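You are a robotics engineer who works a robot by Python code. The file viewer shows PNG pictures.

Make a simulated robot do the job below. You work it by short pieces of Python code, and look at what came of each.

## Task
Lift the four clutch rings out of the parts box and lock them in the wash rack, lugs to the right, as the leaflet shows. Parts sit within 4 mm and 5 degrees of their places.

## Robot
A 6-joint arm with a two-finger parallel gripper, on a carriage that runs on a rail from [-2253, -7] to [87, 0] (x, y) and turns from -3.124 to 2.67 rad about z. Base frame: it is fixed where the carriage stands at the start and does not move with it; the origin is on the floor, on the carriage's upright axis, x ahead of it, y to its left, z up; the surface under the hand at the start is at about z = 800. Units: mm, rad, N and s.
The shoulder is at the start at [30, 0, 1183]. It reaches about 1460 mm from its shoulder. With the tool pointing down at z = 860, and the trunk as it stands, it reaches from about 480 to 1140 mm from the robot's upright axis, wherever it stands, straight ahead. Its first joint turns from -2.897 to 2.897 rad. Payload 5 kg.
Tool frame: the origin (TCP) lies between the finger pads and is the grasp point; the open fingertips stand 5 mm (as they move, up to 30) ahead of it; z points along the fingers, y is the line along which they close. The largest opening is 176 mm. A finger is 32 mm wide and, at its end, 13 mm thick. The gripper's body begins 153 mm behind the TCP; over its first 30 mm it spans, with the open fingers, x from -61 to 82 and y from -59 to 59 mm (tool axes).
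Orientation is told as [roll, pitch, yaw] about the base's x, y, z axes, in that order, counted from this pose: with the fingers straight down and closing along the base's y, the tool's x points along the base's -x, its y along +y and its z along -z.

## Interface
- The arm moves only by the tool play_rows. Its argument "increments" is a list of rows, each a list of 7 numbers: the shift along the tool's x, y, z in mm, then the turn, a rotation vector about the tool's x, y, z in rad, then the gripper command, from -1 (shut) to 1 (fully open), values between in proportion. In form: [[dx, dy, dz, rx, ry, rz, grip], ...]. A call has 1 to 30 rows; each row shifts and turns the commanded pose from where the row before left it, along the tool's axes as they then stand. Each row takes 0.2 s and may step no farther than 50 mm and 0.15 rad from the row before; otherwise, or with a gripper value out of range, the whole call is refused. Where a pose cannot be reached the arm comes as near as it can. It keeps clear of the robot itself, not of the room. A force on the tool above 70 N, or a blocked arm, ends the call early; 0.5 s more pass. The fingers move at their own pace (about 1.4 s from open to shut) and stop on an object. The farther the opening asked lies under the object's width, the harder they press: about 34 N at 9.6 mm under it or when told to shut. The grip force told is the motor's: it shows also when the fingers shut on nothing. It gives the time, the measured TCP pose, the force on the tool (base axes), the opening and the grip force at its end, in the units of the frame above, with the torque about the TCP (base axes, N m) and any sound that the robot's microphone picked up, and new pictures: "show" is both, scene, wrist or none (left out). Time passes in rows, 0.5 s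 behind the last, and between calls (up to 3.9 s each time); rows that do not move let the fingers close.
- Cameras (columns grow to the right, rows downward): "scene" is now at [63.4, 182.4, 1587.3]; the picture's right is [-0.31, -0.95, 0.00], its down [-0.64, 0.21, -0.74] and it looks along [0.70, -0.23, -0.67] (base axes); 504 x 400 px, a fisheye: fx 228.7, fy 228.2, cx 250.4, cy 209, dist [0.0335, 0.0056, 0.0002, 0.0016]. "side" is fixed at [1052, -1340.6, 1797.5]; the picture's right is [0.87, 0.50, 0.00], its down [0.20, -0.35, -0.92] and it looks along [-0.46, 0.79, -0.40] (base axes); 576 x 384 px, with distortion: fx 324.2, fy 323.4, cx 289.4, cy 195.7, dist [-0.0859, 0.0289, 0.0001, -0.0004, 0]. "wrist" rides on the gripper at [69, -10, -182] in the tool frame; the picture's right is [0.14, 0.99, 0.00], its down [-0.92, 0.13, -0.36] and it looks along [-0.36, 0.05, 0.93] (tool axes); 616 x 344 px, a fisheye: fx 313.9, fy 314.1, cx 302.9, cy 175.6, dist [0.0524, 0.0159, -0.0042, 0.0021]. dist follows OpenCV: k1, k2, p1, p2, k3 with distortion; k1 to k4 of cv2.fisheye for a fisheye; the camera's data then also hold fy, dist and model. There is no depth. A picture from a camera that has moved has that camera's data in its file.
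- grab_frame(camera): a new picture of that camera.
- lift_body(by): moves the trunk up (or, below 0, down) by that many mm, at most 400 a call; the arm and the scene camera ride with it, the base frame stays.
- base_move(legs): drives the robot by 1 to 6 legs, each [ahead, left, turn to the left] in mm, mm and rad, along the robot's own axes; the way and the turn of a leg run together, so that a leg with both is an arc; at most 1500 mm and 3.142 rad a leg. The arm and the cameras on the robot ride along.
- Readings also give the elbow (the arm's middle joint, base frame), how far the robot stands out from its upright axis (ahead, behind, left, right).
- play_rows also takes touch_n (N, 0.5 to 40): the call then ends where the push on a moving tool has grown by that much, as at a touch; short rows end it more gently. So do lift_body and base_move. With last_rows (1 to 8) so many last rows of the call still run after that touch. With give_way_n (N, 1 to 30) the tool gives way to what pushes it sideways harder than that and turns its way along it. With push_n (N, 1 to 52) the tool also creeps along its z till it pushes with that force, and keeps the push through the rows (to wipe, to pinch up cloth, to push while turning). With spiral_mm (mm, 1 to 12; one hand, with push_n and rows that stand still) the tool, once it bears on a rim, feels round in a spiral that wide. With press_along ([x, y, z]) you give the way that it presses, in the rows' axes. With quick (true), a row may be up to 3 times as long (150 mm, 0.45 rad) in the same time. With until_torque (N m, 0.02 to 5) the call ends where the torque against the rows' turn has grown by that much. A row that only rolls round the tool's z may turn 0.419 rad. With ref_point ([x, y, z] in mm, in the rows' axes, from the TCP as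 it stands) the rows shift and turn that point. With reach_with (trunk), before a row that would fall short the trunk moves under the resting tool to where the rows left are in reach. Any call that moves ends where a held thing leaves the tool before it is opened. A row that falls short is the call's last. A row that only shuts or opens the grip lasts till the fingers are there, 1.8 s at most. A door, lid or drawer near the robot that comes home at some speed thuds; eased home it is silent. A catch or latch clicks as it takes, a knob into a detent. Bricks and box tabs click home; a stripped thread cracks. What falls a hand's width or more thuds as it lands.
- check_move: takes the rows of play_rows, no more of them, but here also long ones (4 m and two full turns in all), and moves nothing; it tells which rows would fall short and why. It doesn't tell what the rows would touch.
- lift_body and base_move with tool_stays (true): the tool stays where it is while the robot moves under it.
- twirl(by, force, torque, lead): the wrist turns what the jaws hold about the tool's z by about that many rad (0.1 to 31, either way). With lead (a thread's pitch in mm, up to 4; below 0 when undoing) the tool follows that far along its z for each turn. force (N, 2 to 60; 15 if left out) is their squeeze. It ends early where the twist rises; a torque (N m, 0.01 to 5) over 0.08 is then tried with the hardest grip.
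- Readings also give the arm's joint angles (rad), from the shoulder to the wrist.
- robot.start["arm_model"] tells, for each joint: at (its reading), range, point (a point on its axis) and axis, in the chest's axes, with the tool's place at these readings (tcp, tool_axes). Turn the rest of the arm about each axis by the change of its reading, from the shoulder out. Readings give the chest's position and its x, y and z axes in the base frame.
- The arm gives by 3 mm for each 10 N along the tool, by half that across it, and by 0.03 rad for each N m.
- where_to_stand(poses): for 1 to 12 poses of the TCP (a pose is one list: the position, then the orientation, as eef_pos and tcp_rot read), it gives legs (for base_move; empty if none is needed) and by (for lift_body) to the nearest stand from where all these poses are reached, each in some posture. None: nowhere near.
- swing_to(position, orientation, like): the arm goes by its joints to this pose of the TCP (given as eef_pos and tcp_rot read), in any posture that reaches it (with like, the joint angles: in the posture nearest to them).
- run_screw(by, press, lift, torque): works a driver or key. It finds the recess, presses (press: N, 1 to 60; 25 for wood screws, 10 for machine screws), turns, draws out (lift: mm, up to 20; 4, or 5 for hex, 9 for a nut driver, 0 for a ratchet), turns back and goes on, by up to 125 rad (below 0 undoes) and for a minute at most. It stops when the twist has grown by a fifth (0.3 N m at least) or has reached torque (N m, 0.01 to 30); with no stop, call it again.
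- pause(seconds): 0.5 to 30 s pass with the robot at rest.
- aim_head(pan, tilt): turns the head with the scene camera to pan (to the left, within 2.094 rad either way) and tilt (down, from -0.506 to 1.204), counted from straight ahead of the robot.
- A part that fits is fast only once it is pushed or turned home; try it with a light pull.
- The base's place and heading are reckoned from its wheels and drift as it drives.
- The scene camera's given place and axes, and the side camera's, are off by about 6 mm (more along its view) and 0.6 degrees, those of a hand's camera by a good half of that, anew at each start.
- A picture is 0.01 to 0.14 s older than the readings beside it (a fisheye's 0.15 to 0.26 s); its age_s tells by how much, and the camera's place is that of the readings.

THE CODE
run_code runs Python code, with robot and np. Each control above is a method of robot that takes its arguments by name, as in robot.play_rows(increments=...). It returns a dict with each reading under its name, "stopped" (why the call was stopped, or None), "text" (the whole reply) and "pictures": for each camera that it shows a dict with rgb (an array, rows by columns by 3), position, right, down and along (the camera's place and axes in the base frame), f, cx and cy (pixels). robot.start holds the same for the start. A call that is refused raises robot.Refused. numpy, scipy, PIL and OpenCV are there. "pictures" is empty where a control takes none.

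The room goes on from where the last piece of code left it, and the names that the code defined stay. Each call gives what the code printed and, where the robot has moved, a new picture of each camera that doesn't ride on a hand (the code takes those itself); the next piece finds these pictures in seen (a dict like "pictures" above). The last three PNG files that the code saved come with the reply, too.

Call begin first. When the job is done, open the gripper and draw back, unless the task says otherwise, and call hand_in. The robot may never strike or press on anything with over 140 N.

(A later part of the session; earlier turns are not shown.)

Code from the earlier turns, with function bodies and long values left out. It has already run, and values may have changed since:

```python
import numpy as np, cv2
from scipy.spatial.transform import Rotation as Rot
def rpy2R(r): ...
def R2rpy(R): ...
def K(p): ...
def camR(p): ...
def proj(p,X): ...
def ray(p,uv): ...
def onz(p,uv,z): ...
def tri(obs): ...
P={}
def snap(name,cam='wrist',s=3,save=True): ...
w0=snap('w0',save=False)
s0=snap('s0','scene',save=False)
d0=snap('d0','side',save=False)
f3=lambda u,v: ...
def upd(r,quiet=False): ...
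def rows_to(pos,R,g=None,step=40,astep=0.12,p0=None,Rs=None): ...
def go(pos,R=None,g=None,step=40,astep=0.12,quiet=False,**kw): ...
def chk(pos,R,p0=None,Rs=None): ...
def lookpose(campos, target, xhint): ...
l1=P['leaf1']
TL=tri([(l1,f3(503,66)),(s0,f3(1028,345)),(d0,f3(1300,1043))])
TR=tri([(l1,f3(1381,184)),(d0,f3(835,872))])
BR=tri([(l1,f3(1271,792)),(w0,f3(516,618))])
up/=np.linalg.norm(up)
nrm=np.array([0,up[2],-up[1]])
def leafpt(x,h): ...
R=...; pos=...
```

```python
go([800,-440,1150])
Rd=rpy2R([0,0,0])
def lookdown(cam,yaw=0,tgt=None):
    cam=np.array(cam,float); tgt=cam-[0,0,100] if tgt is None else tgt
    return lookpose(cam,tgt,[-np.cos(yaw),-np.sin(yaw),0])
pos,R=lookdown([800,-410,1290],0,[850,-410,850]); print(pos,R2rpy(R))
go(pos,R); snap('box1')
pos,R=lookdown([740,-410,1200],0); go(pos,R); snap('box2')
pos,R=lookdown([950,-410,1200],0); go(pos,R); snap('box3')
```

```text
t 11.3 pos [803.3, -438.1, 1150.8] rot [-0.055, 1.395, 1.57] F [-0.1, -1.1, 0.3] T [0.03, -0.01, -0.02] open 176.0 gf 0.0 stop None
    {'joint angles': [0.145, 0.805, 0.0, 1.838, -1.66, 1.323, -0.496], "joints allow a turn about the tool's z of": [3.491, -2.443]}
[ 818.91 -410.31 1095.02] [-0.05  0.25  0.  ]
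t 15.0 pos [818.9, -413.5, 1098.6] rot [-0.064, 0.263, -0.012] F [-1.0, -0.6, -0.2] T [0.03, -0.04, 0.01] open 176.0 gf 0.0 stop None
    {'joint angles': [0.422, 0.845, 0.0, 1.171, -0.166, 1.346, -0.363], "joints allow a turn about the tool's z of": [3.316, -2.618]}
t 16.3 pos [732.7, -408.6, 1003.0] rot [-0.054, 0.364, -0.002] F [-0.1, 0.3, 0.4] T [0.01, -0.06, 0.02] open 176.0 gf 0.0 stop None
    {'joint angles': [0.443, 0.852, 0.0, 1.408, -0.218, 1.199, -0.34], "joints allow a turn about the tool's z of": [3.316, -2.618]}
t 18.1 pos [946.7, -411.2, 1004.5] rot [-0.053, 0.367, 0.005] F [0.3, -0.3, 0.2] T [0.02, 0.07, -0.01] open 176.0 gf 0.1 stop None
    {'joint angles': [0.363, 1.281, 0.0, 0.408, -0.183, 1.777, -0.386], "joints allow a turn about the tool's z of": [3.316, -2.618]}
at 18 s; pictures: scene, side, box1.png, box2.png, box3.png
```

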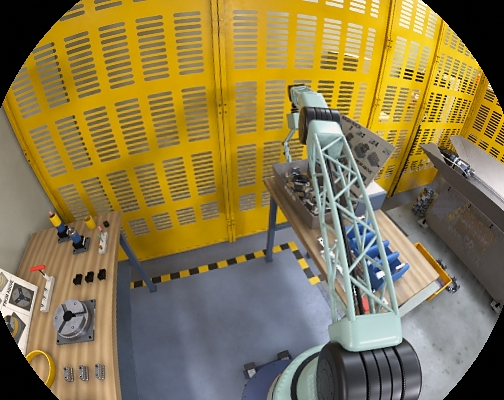

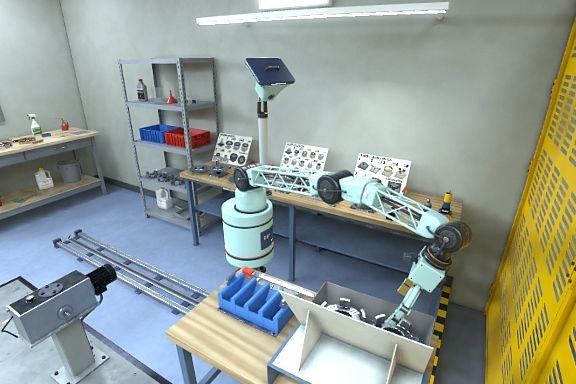

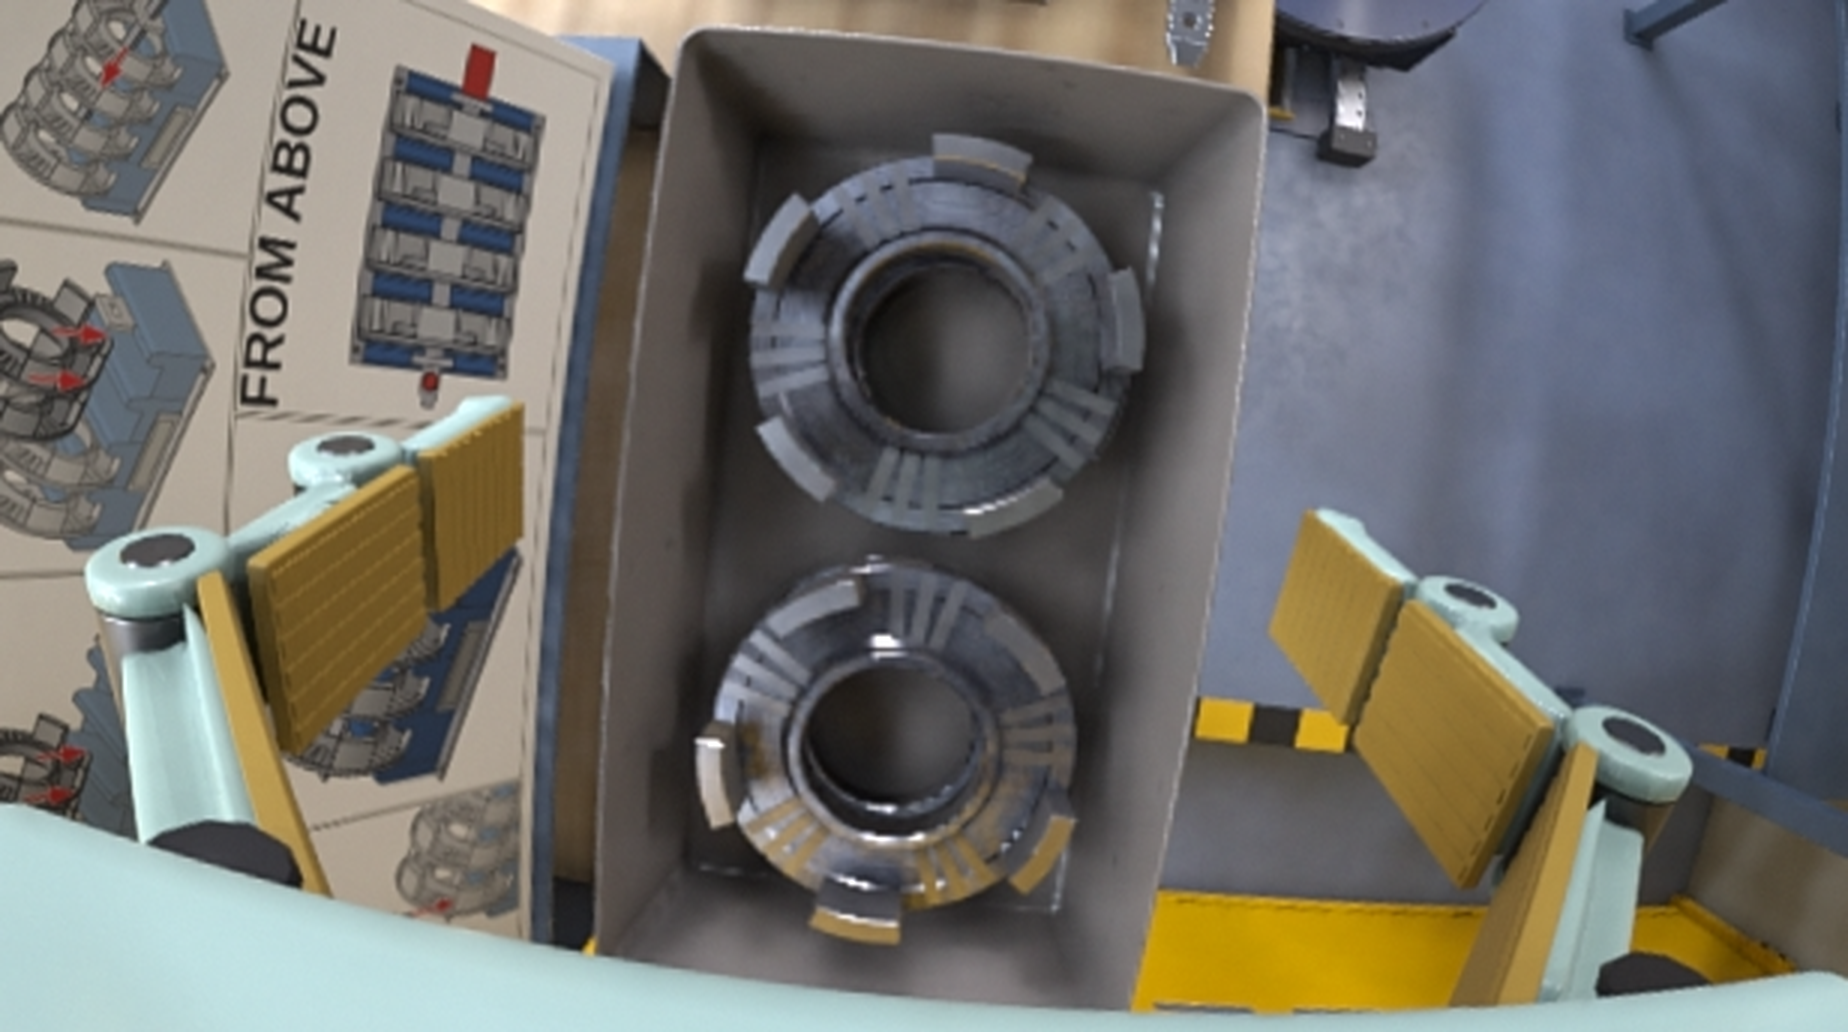

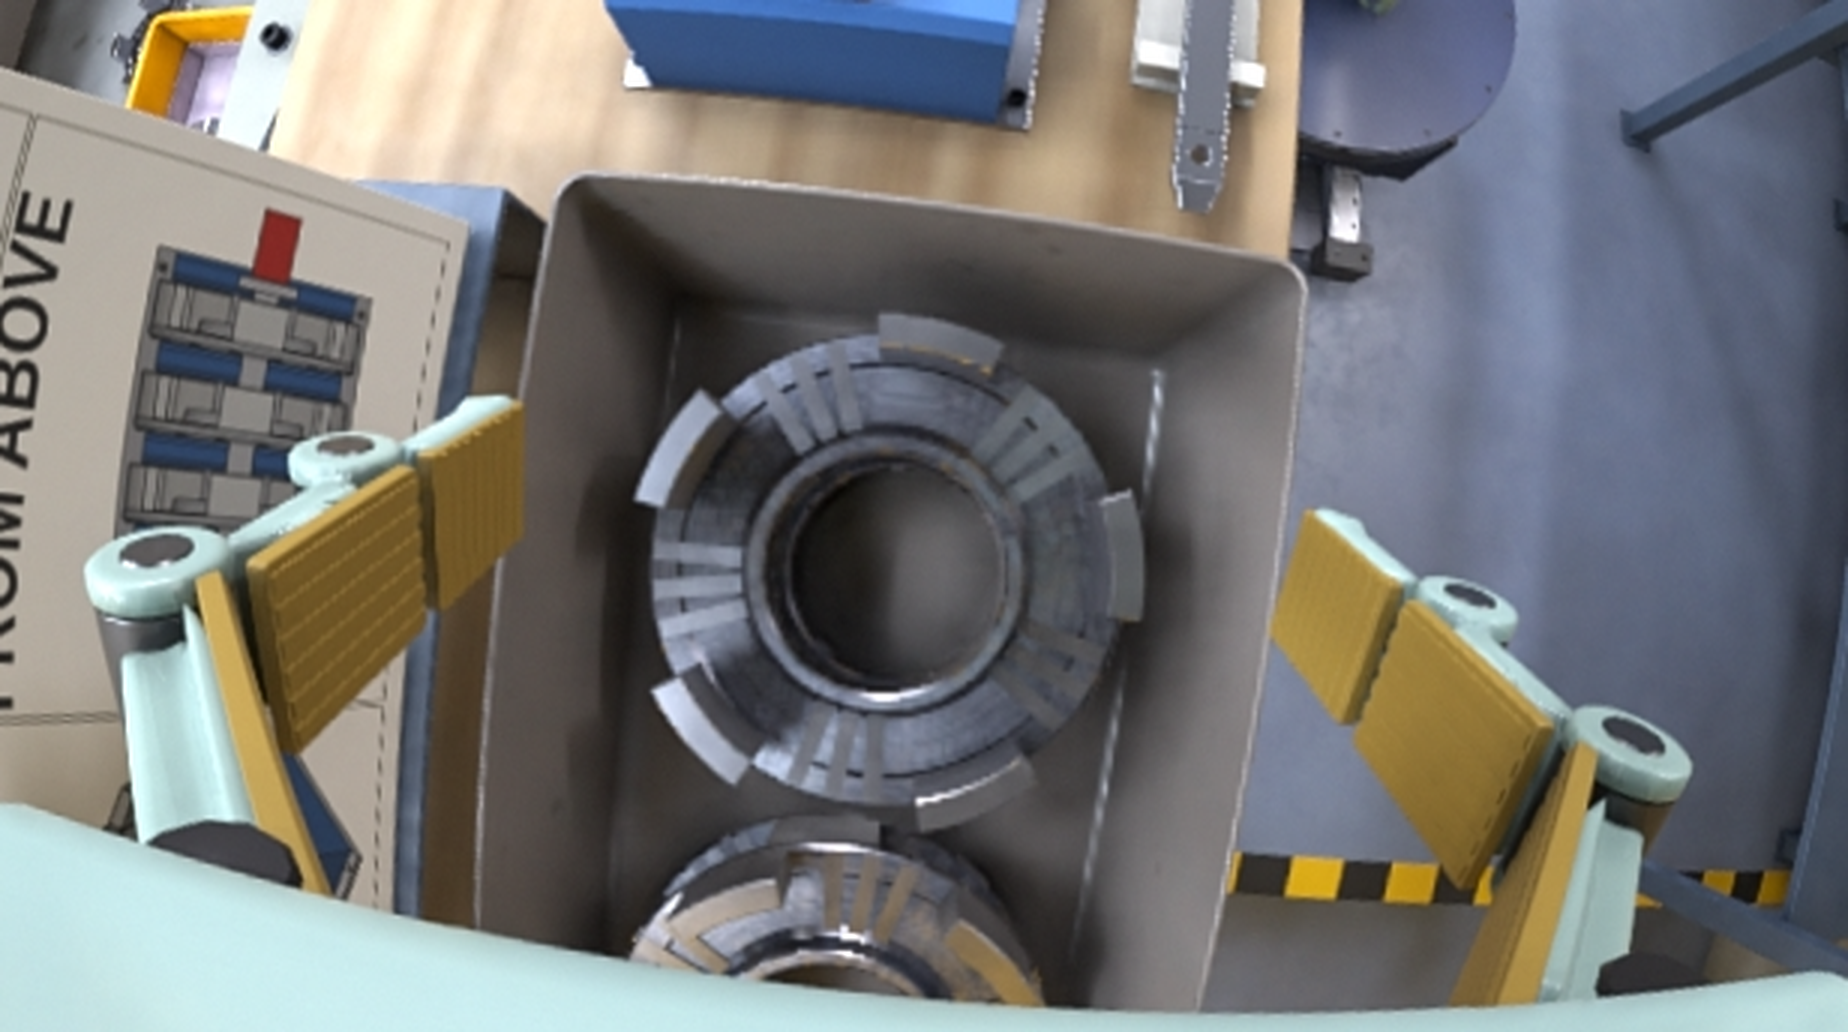

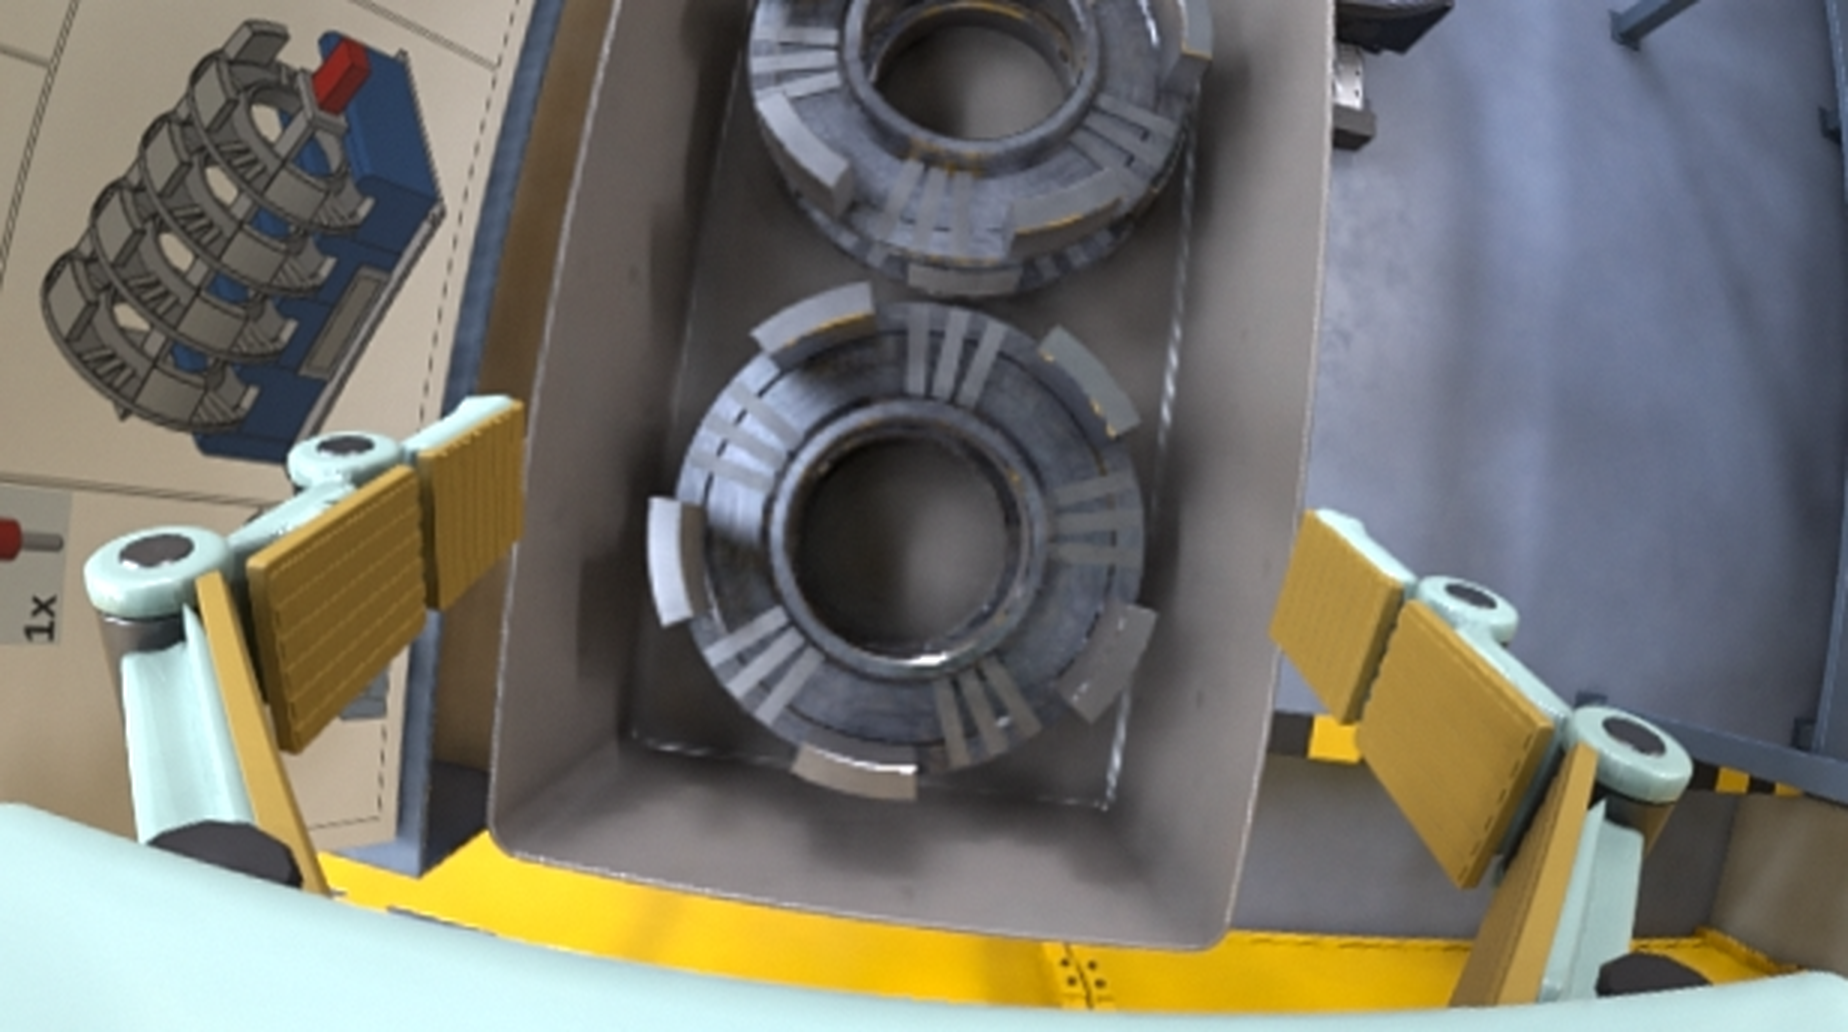

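```python
go([800,-410,1080])
pos,R=lookdown([520,-440,1200],0); go(pos,R); snap('rk1')
pos,R=lookdown([400,-440,1200],0); go(pos,R); snap('rk2')
pos,R=lookdown([300,-440,1200],0); print(pos); c=chk(pos,R)
```

```text
t 19.8 pos [802.8, -408.8, 1080.4] rot [-0.052, 0.365, 0.005] F [-0.4, 0.1, -0.2] T [0.01, -0.03, 0.0] open 176.0 gf 0.1 stop None
    {'joint angles': [0.414, 0.887, 0.0, 1.147, -0.195, 1.428, -0.37], "joints allow a turn about the tool's z of": [3.316, -2.618]}
t 21.9 pos [516.5, -440.1, 1004.9] rot [-0.052, 0.356, 0.007] F [-0.4, 0.5, -0.1] T [-0.01, 0.02, -0.03] open 176.0 gf 0.1 stop None
    {'joint angles': [0.613, 0.646, 0.0, 1.881, -0.318, 0.904, -0.394], "joints allow a turn about the tool's z of": [3.316, -2.618]}
t 22.9 pos [395.8, -438.9, 1007.1] rot [-0.055, 0.366, -0.004] F [0.2, -0.2, 0.1] T [-0.01, 0.04, -0.01] open 176.0 gf 0.1 stop None
    {'joint angles': [0.716, 0.555, 0.0, 2.096, -0.403, 0.777, -0.393], "joints allow a turn about the tool's z of": [3.316, -2.618]}
[ 296.77 -440.31 1004.13]
every row is in reach
at 23 s; pictures: scene, side, rk1.png, rk2.png
```

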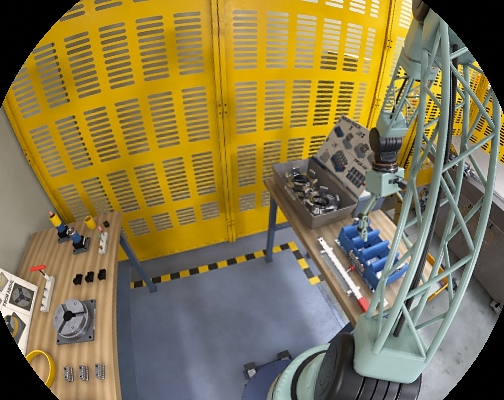

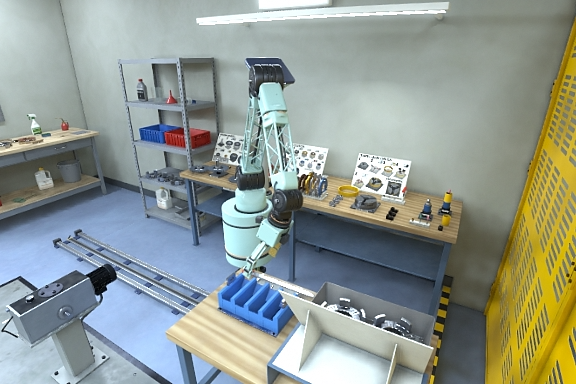

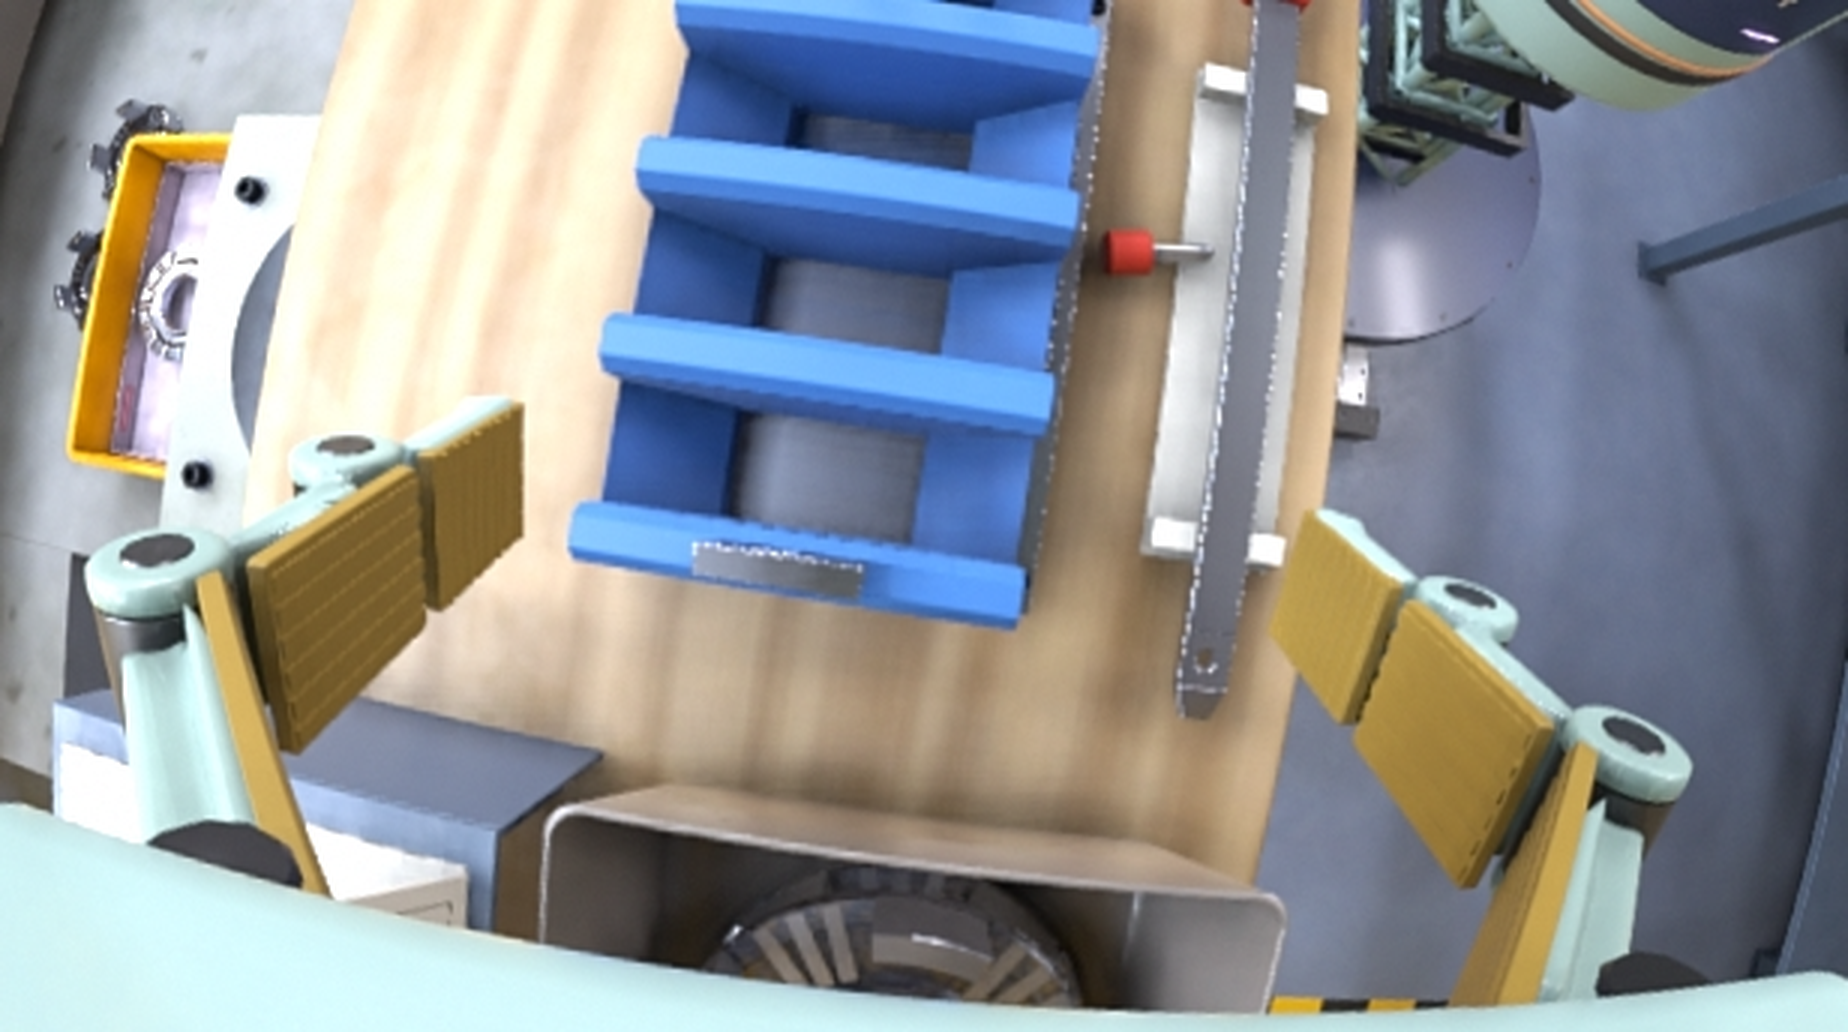

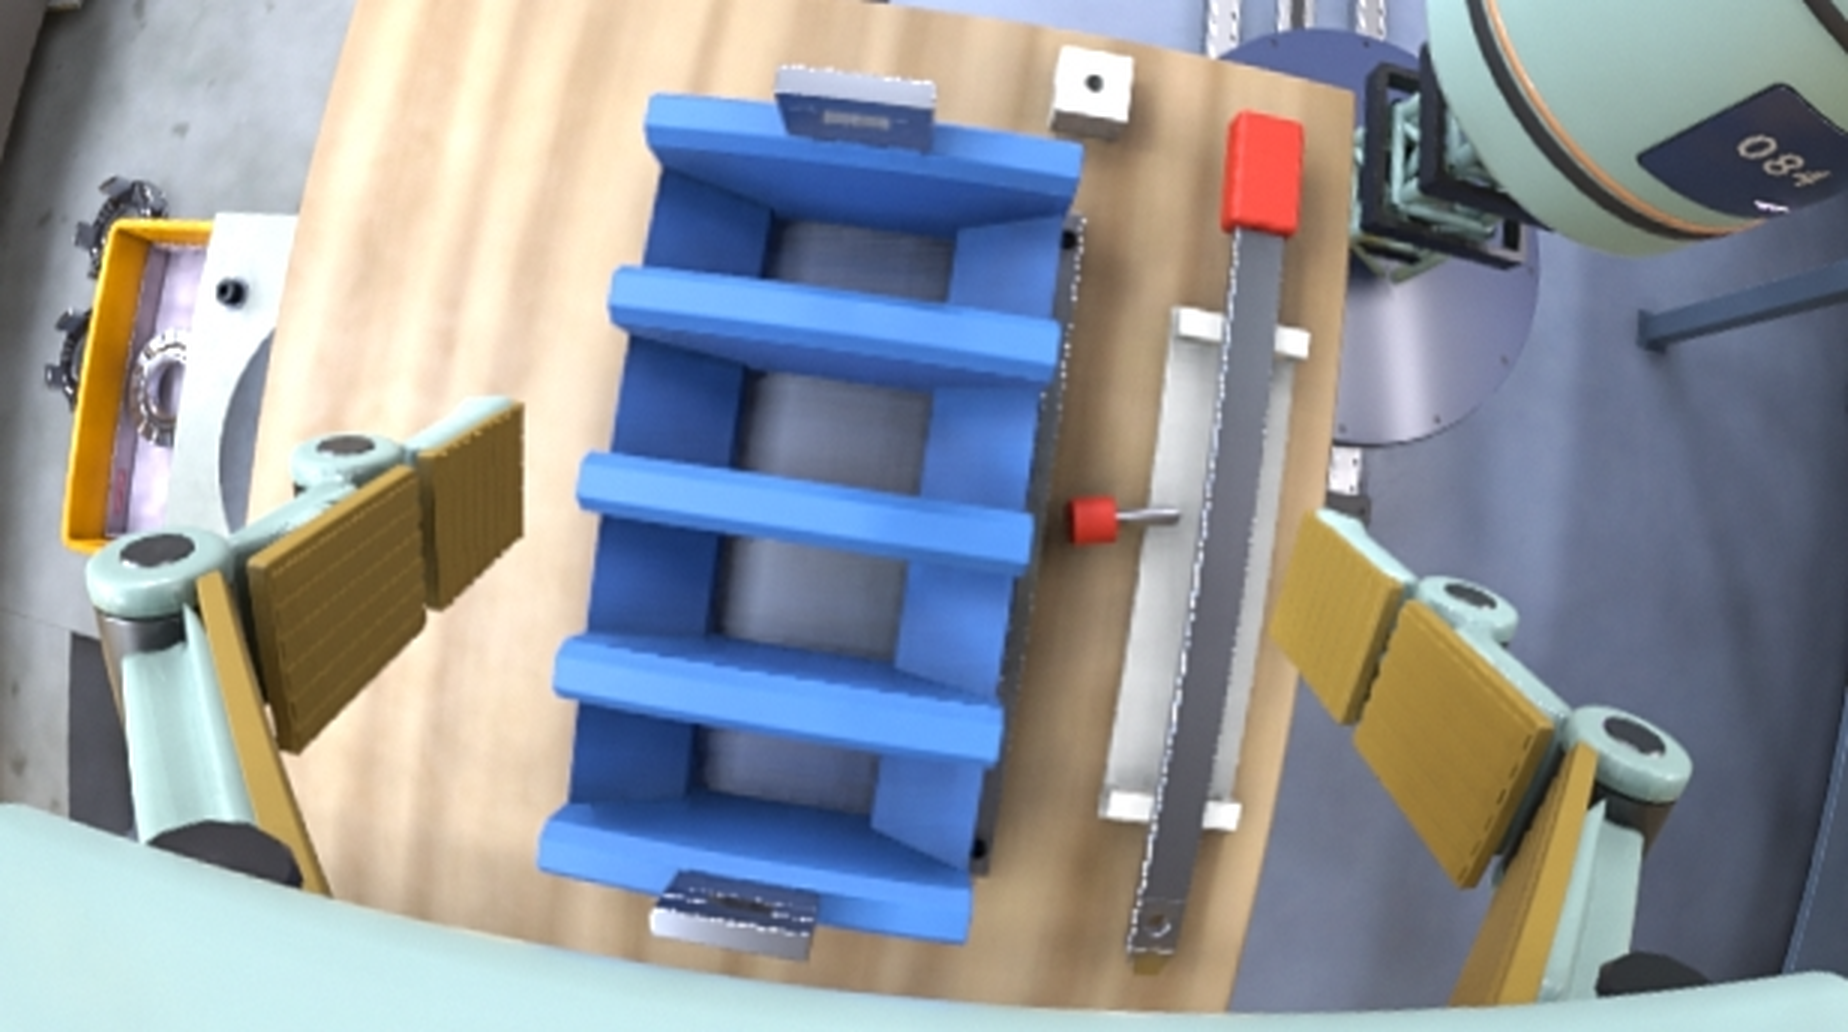

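```python
pos,R=lookdown([300,-400,1190],0); go(pos,R); snap('rk3')
pos,R=lookdown([400,-330,1190],-np.pi/2,[400,-430,850]); print(pos,R2rpy(R)); chk(pos,R); go(pos,R); snap('rk4')
pos,R=lookdown([400,-540,1190],-np.pi/2,[400,-460,850]); print(pos,R2rpy(R)); chk(pos,R); go(pos,R); snap('rk5')
```

```text
t 24.1 pos [300.2, -400.4, 996.8] rot [-0.055, 0.379, -0.002] F [-0.5, -0.2, 0.0] T [0.05, -0.04, 0.0] open 176.0 gf 0.1 stop None
    {'joint angles': [0.77, 0.494, 0.0, 2.304, -0.511, 0.649, -0.323], "joints allow a turn about the tool's z of": [3.316, -2.618]}
[ 399.69 -382.17 1001.18] [-0.05  0.08 -1.57]
every row is in reach
t 27.3 pos [398.4, -381.8, 997.1] rot [-0.065, 0.081, -1.58] F [0.1, -0.2, -0.7] T [-0.04, -0.01, -0.03] open 176.0 gf 0.2 stop None
    {'joint angles': [0.81, 0.471, 0.0, 2.257, 0.016, 0.517, 0.752], "joints allow a turn about the tool's z of": [2.269, -3.665]}
[ 399.69 -491.99 1000.08] [-0.05  0.6  -1.57]
every row is in reach
t 28.8 pos [400.0, -491.3, 998.1] rot [-0.051, 0.598, -1.564] F [-0.3, -1.6, -0.1] T [0.15, -0.01, 0.01] open 176.0 gf 0.1 stop None
    {'joint angles': [1.051, 0.744, 0.0, 1.78, 0.253, 1.187, 0.333], "joints allow a turn about the tool's z of": [2.618, -3.316]}
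at 29 s; pictures: scene, side, rk3.png, rk4.png, rk5.png
```

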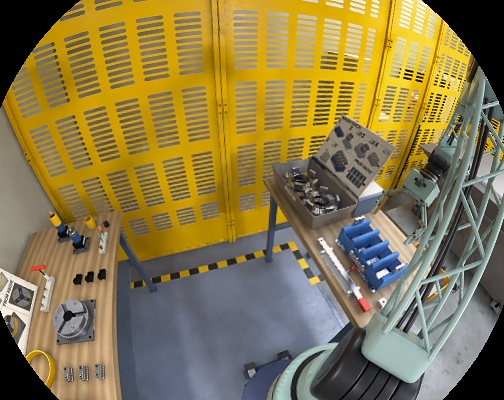

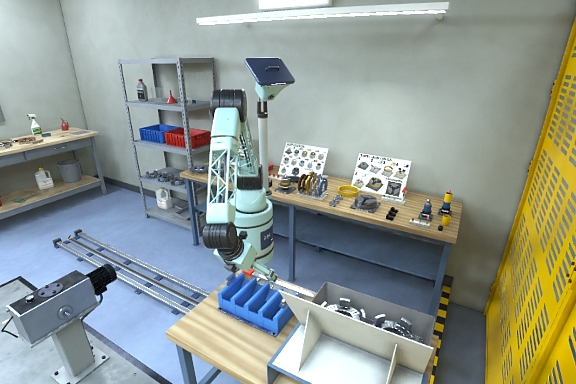

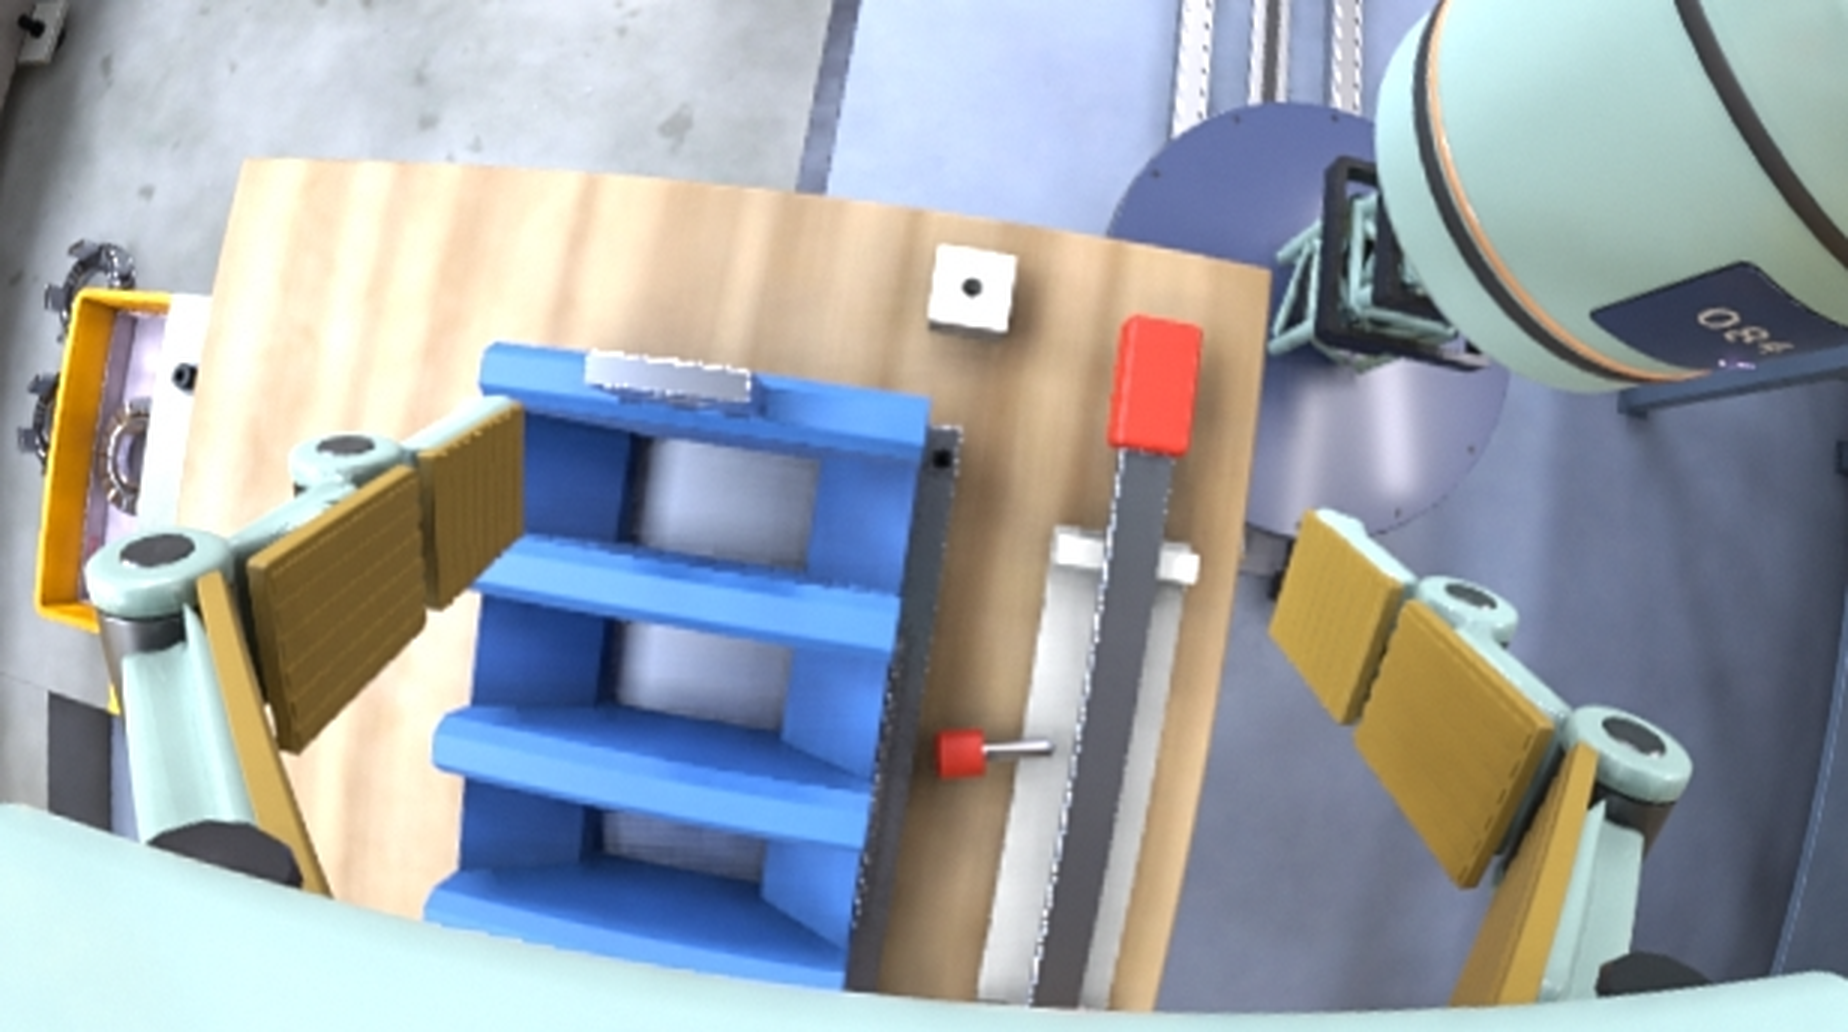

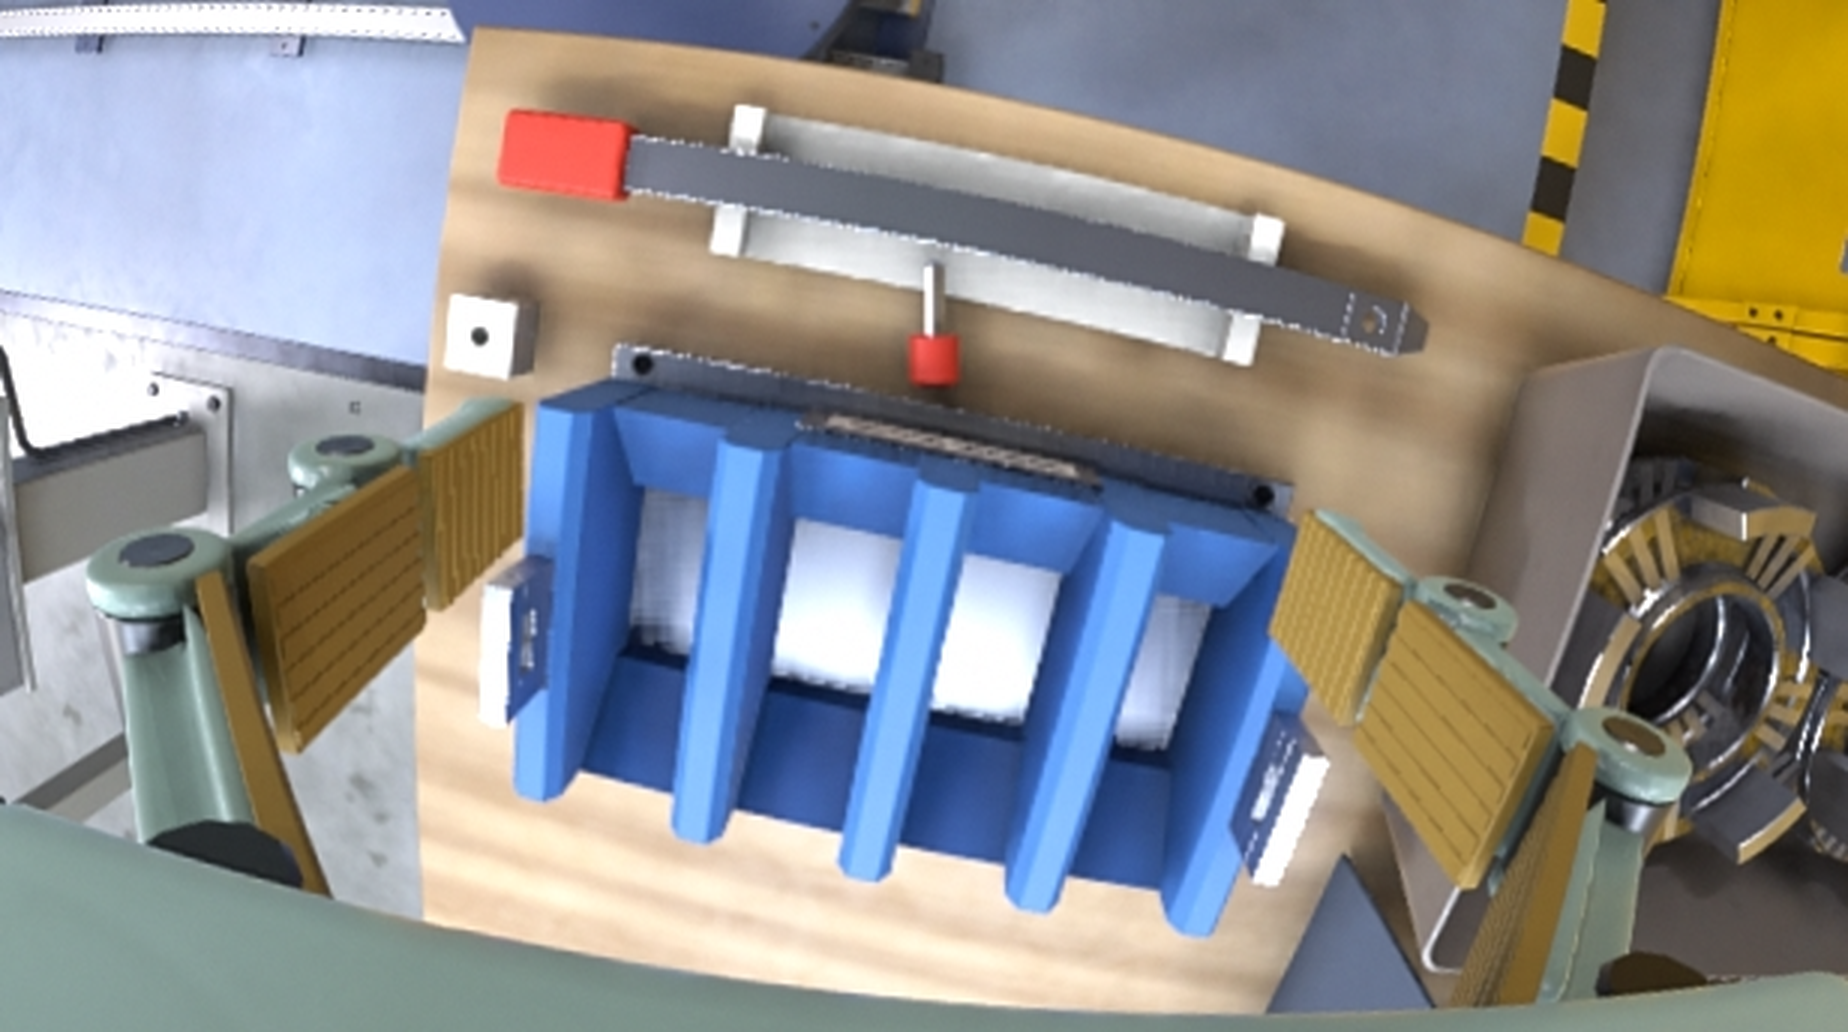

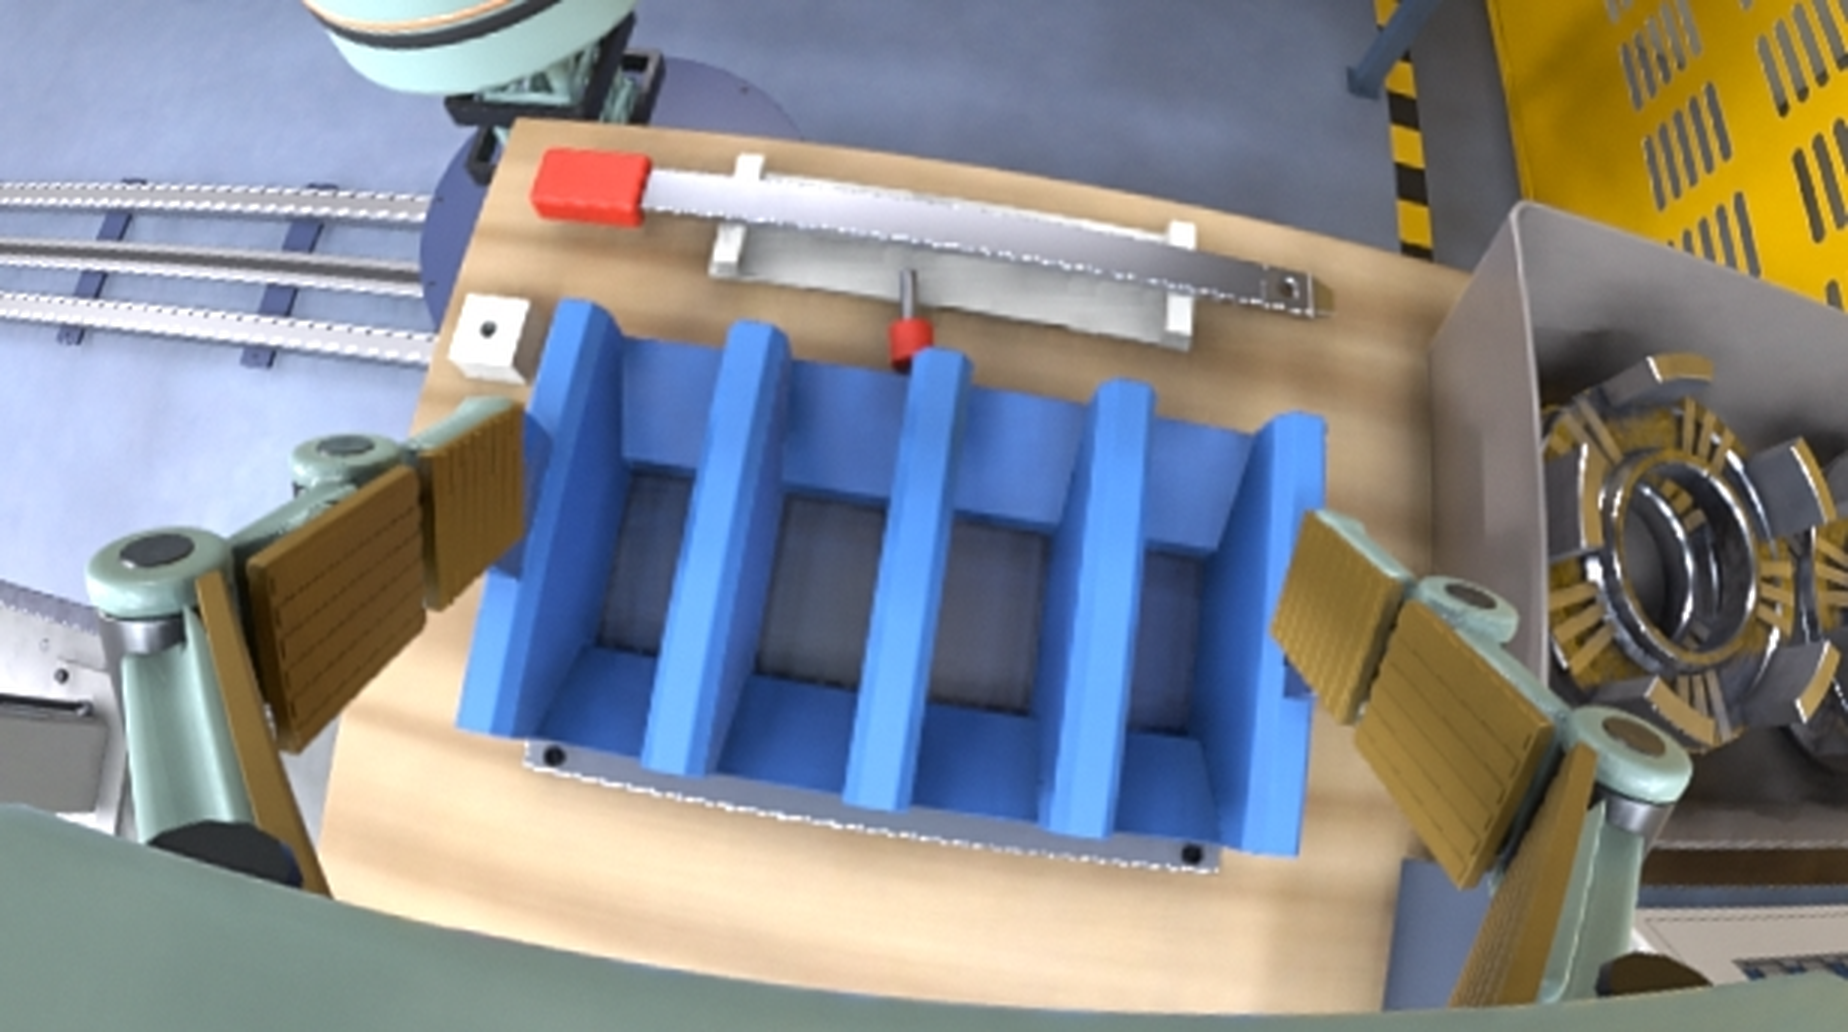

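```python
from scipy.optimize import least_squares
OBS={
'holder':{'rk2':(1094,83),'rk3':(972,287),'rk4':(480,336),'rk5':(488,329)},
'boltFR':{'rk2':(1068,239),'rk3':(941,458),'rk4':(643,363)},
'boltFL':{'w0':(914,372),'rk2':(979,849),'rk4':(1263,495),'box2':(1017,97)},
'barhole':{'w0':(1060,438),'rk1':(1206,659),'rk2':(1157,923),'rk4':(1374,320),'rk5':(1288,288),'box1':(1190,20),'box2':(1201,154)},
'tabFR':{'rk2':(1355,91),'rk3':(1271,269),'rk4':(474,27),'rk5':(517,118)},
'pinhead':{'w0':(1004,102),'rk1':(1129,252),'rk2':(1092,520),'rk3':(960,753),'rk4':(933,359),'rk5':(911,343)},
'pintip':{'w0':(1080,99),'rk1':(1214,252),'rk2':(1181,516),'rk3':(1054,747),'rk4':(933,260),'rk5':(908,268)},
'bartip':{'w0':(1052,476),'rk1':(1197,717),'rk2':(1148,972),'rk4':(1427,334),'rk5':(1334,302),'box1':(1186,65),'box2':(1196,210)},
'standcorner':{'w0':(604,510),'rk1':(603,753),'rk4':(1345,854)},
'brkR_a':{'rk2':(778,67),'rk3':(590,351),'rk4':(479,722)},
'brkR_b':{'rk2':(936,83),'rk3':(752,368),'rk4':(484,586)},
'brkL_a':{'w0':(652,411),'rk1':(694,574),'rk2':(651,934),'rk4':(1276,886)},
'brkL_b':{'w0':(772,423),'rk1':(860,597),'rk2':(809,959),'rk4':(1329,761)},
}
for k,o in OBS.items():
    X,e=tri([(P[n],f3(*uv)) for n,uv in o.items()]); print(k,X,np.array(e).ravel())
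def corr(p,c):
    q=dict(p); R=camR(p); q['position']=p['position']+R.T@c[:3]
    R2=Rot.from_rotvec(c[3:6]).as_matrix()@R; q['right'],q['down'],q['along']=R2; return q
def BA(OBS,sp=0.6,sa=0.002,verbose=True):
    names=sorted({n for o in OBS.values() for n in o}); keys=list(OBS)
    X0=np.array([tri([(P[n],f3(*uv)) for n,uv in OBS[k].items()])[0] for k in keys])
    def res(v):
        c=v[:6]; e=v[6:6+6*len(names)].reshape(-1,6); X=v[6+6*len(names):].reshape(-1,3)
        out=[c[:3]/3,c[3:]/0.006,(e[:,:3]/sp).ravel(),(e[:,3:]/sa).ravel()]
        for j,n in enumerate(names):
            q=corr(P[n],c+e[j]); idx=[i for i,k in enumerate(keys) if n in OBS[k]]
            out.append(((proj(q,X[idx])-np.array([f3(*OBS[keys[i]][n]) for i in idx]))/0.5).ravel())
        return np.concatenate(out)
    v0=np.r_[np.zeros(6+6*len(names)),X0.ravel()]
    s=least_squares(res,v0,x_scale='jac',loss='soft_l1')
    c=s.x[:6]; e=s.x[6:6+6*len(names)].reshape(-1,6); X=s.x[6+6*len(names):].reshape(-1,3)
    if verbose:
        cov=np.linalg.inv(s.jac.T@s.jac); sd=np.sqrt(np.diag(cov))
        print('cal',c[:3],c[3:]*1000,'sd',sd[:3],sd[3:6]*1000,'rms',np.sqrt(np.mean(s.fun[6+6*len(names):]**2))*.5)
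        for n,ee in zip(names,e): print(' ',n,ee[:3],ee[3:]*1000)
        for k,x in zip(keys,X): print(k,x)
    return c,dict(zip(names,e)),dict(zip(keys,X))
CAL,EE,XX=BA(OBS)
```

```text
holder [ 196.17 -386.07  809.25] [-0.2  4.9  2.  -2.  -3.5  2.4  0.6 -0.1]
boltFR [ 270.32 -389.03  804.13] [-0.5  4.9  1.4 -0.8 -4.2  1.2]
boltFL [ 538.44 -392.47  810.99] [-2.1 -2.3 -3.1  5.2  0.3 -8.2 -1.7 -2.6]
barhole [ 559.68 -310.35  823.02] [ -1.9  -2.6  -1.8   4.2  -2.5   5.4  -3.6 -11.6   1.5  -0.5  -1.8  -4.   -1.5   0.4]
tabFR [ 153.71 -245.5   775.11] [-0.5  6.4  1.5 -0.5 -7.8  1.5  1.1  0.6]
pinhead [ 390.68 -365.8   814.43] [-1.1 -3.2 -1.   1.2 -1.6  5.  -0.5  0.8 -4.4 -2.9  1.1 -1.8]
pintip [ 383.45 -327.83  812.96] [-1.3 -2.5 -1.   1.8 -1.7  5.  -0.7  0.9 -6.  -2.8  0.9 -2.2]
bartip [ 584.5  -309.74  820.34] [ -1.9  -1.2  -2.5   3.8  -3.3   5.   -3.9 -12.7   1.3  -1.1  -1.8  -4.2  -1.6   0.2]
standcorner [ 623.85 -548.43  842.67] [-1.6 -4.2 -1.5 -2.4  7.4 -2.2]
brkR_a [ 262.89 -499.2   925.9 ] [ 1.9  2.5  1.7 -2.9  0.4  3.4]
brkR_b [ 261.69 -450.23  921.23] [ 0.6  4.2  2.  -2.2 -1.9  2.8]
brkL_a [ 538.43 -500.    936.52] [-1.4 -5.7 -1.8 -2.8 -1.7  5.7  4.7 -4.6]
brkL_b [ 537.59 -450.59  938.54] [-2.4 -5.2 -0.3 -2.1 -1.7  7.2  2.4 -5.1]
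cal [-1.56  2.44 -6.93] [-10.05   2.4    1.89] sd [1.12 1.39 2.98] [3.38 2.85 2.79] rms 0.25463609581539837
  box1 [-0.14 -0.36 -0.14] [-6.94  0.49  1.04]
  box2 [0.07 0.11 0.06] [ 0.56 -0.2  -0.36]
  rk1 [-0.18  0.99 -0.33] [ 5.83  0.59 -0.07]
  rk2 [-0.05  1.97  0.39] [ 8.53  1.55 -1.59]
  rk3 [ 0.34 -0.84 -0.45] [-2.53 -1.93 -0.16]
  rk4 [-0.52 -0.02  0.17] [-0.22  0.92 59.89]
  rk5 [0.36 0.04 0.07] [ 0.17 -1.32  0.04]
  w0 [ 0.03 -0.41  0.05] [-1.97 -0.16 -1.06]
holder [ 197.78 -390.35  825.03]
boltFR [ 268.1  -391.88  810.38]
boltFL [ 536.57 -391.94  811.03]
barhole [ 556.46 -310.4   828.02]
tabFR [ 157.28 -255.65  799.11]
pinhead [ 388.19 -366.26  814.93]
pintip [ 380.42 -327.75  813.69]
bartip [ 581.65 -309.43  824.97]
standcorner [ 644.63 -563.93  798.78]
brkR_a [ 263.66 -503.56  930.78]
brkR_b [ 262.42 -453.45  928.91]
brkL_a [ 544.96 -504.52  926.56]
brkL_b [ 543.57 -452.69  927.96]
at 29 s; pictures: none, as the robot has not moved
```

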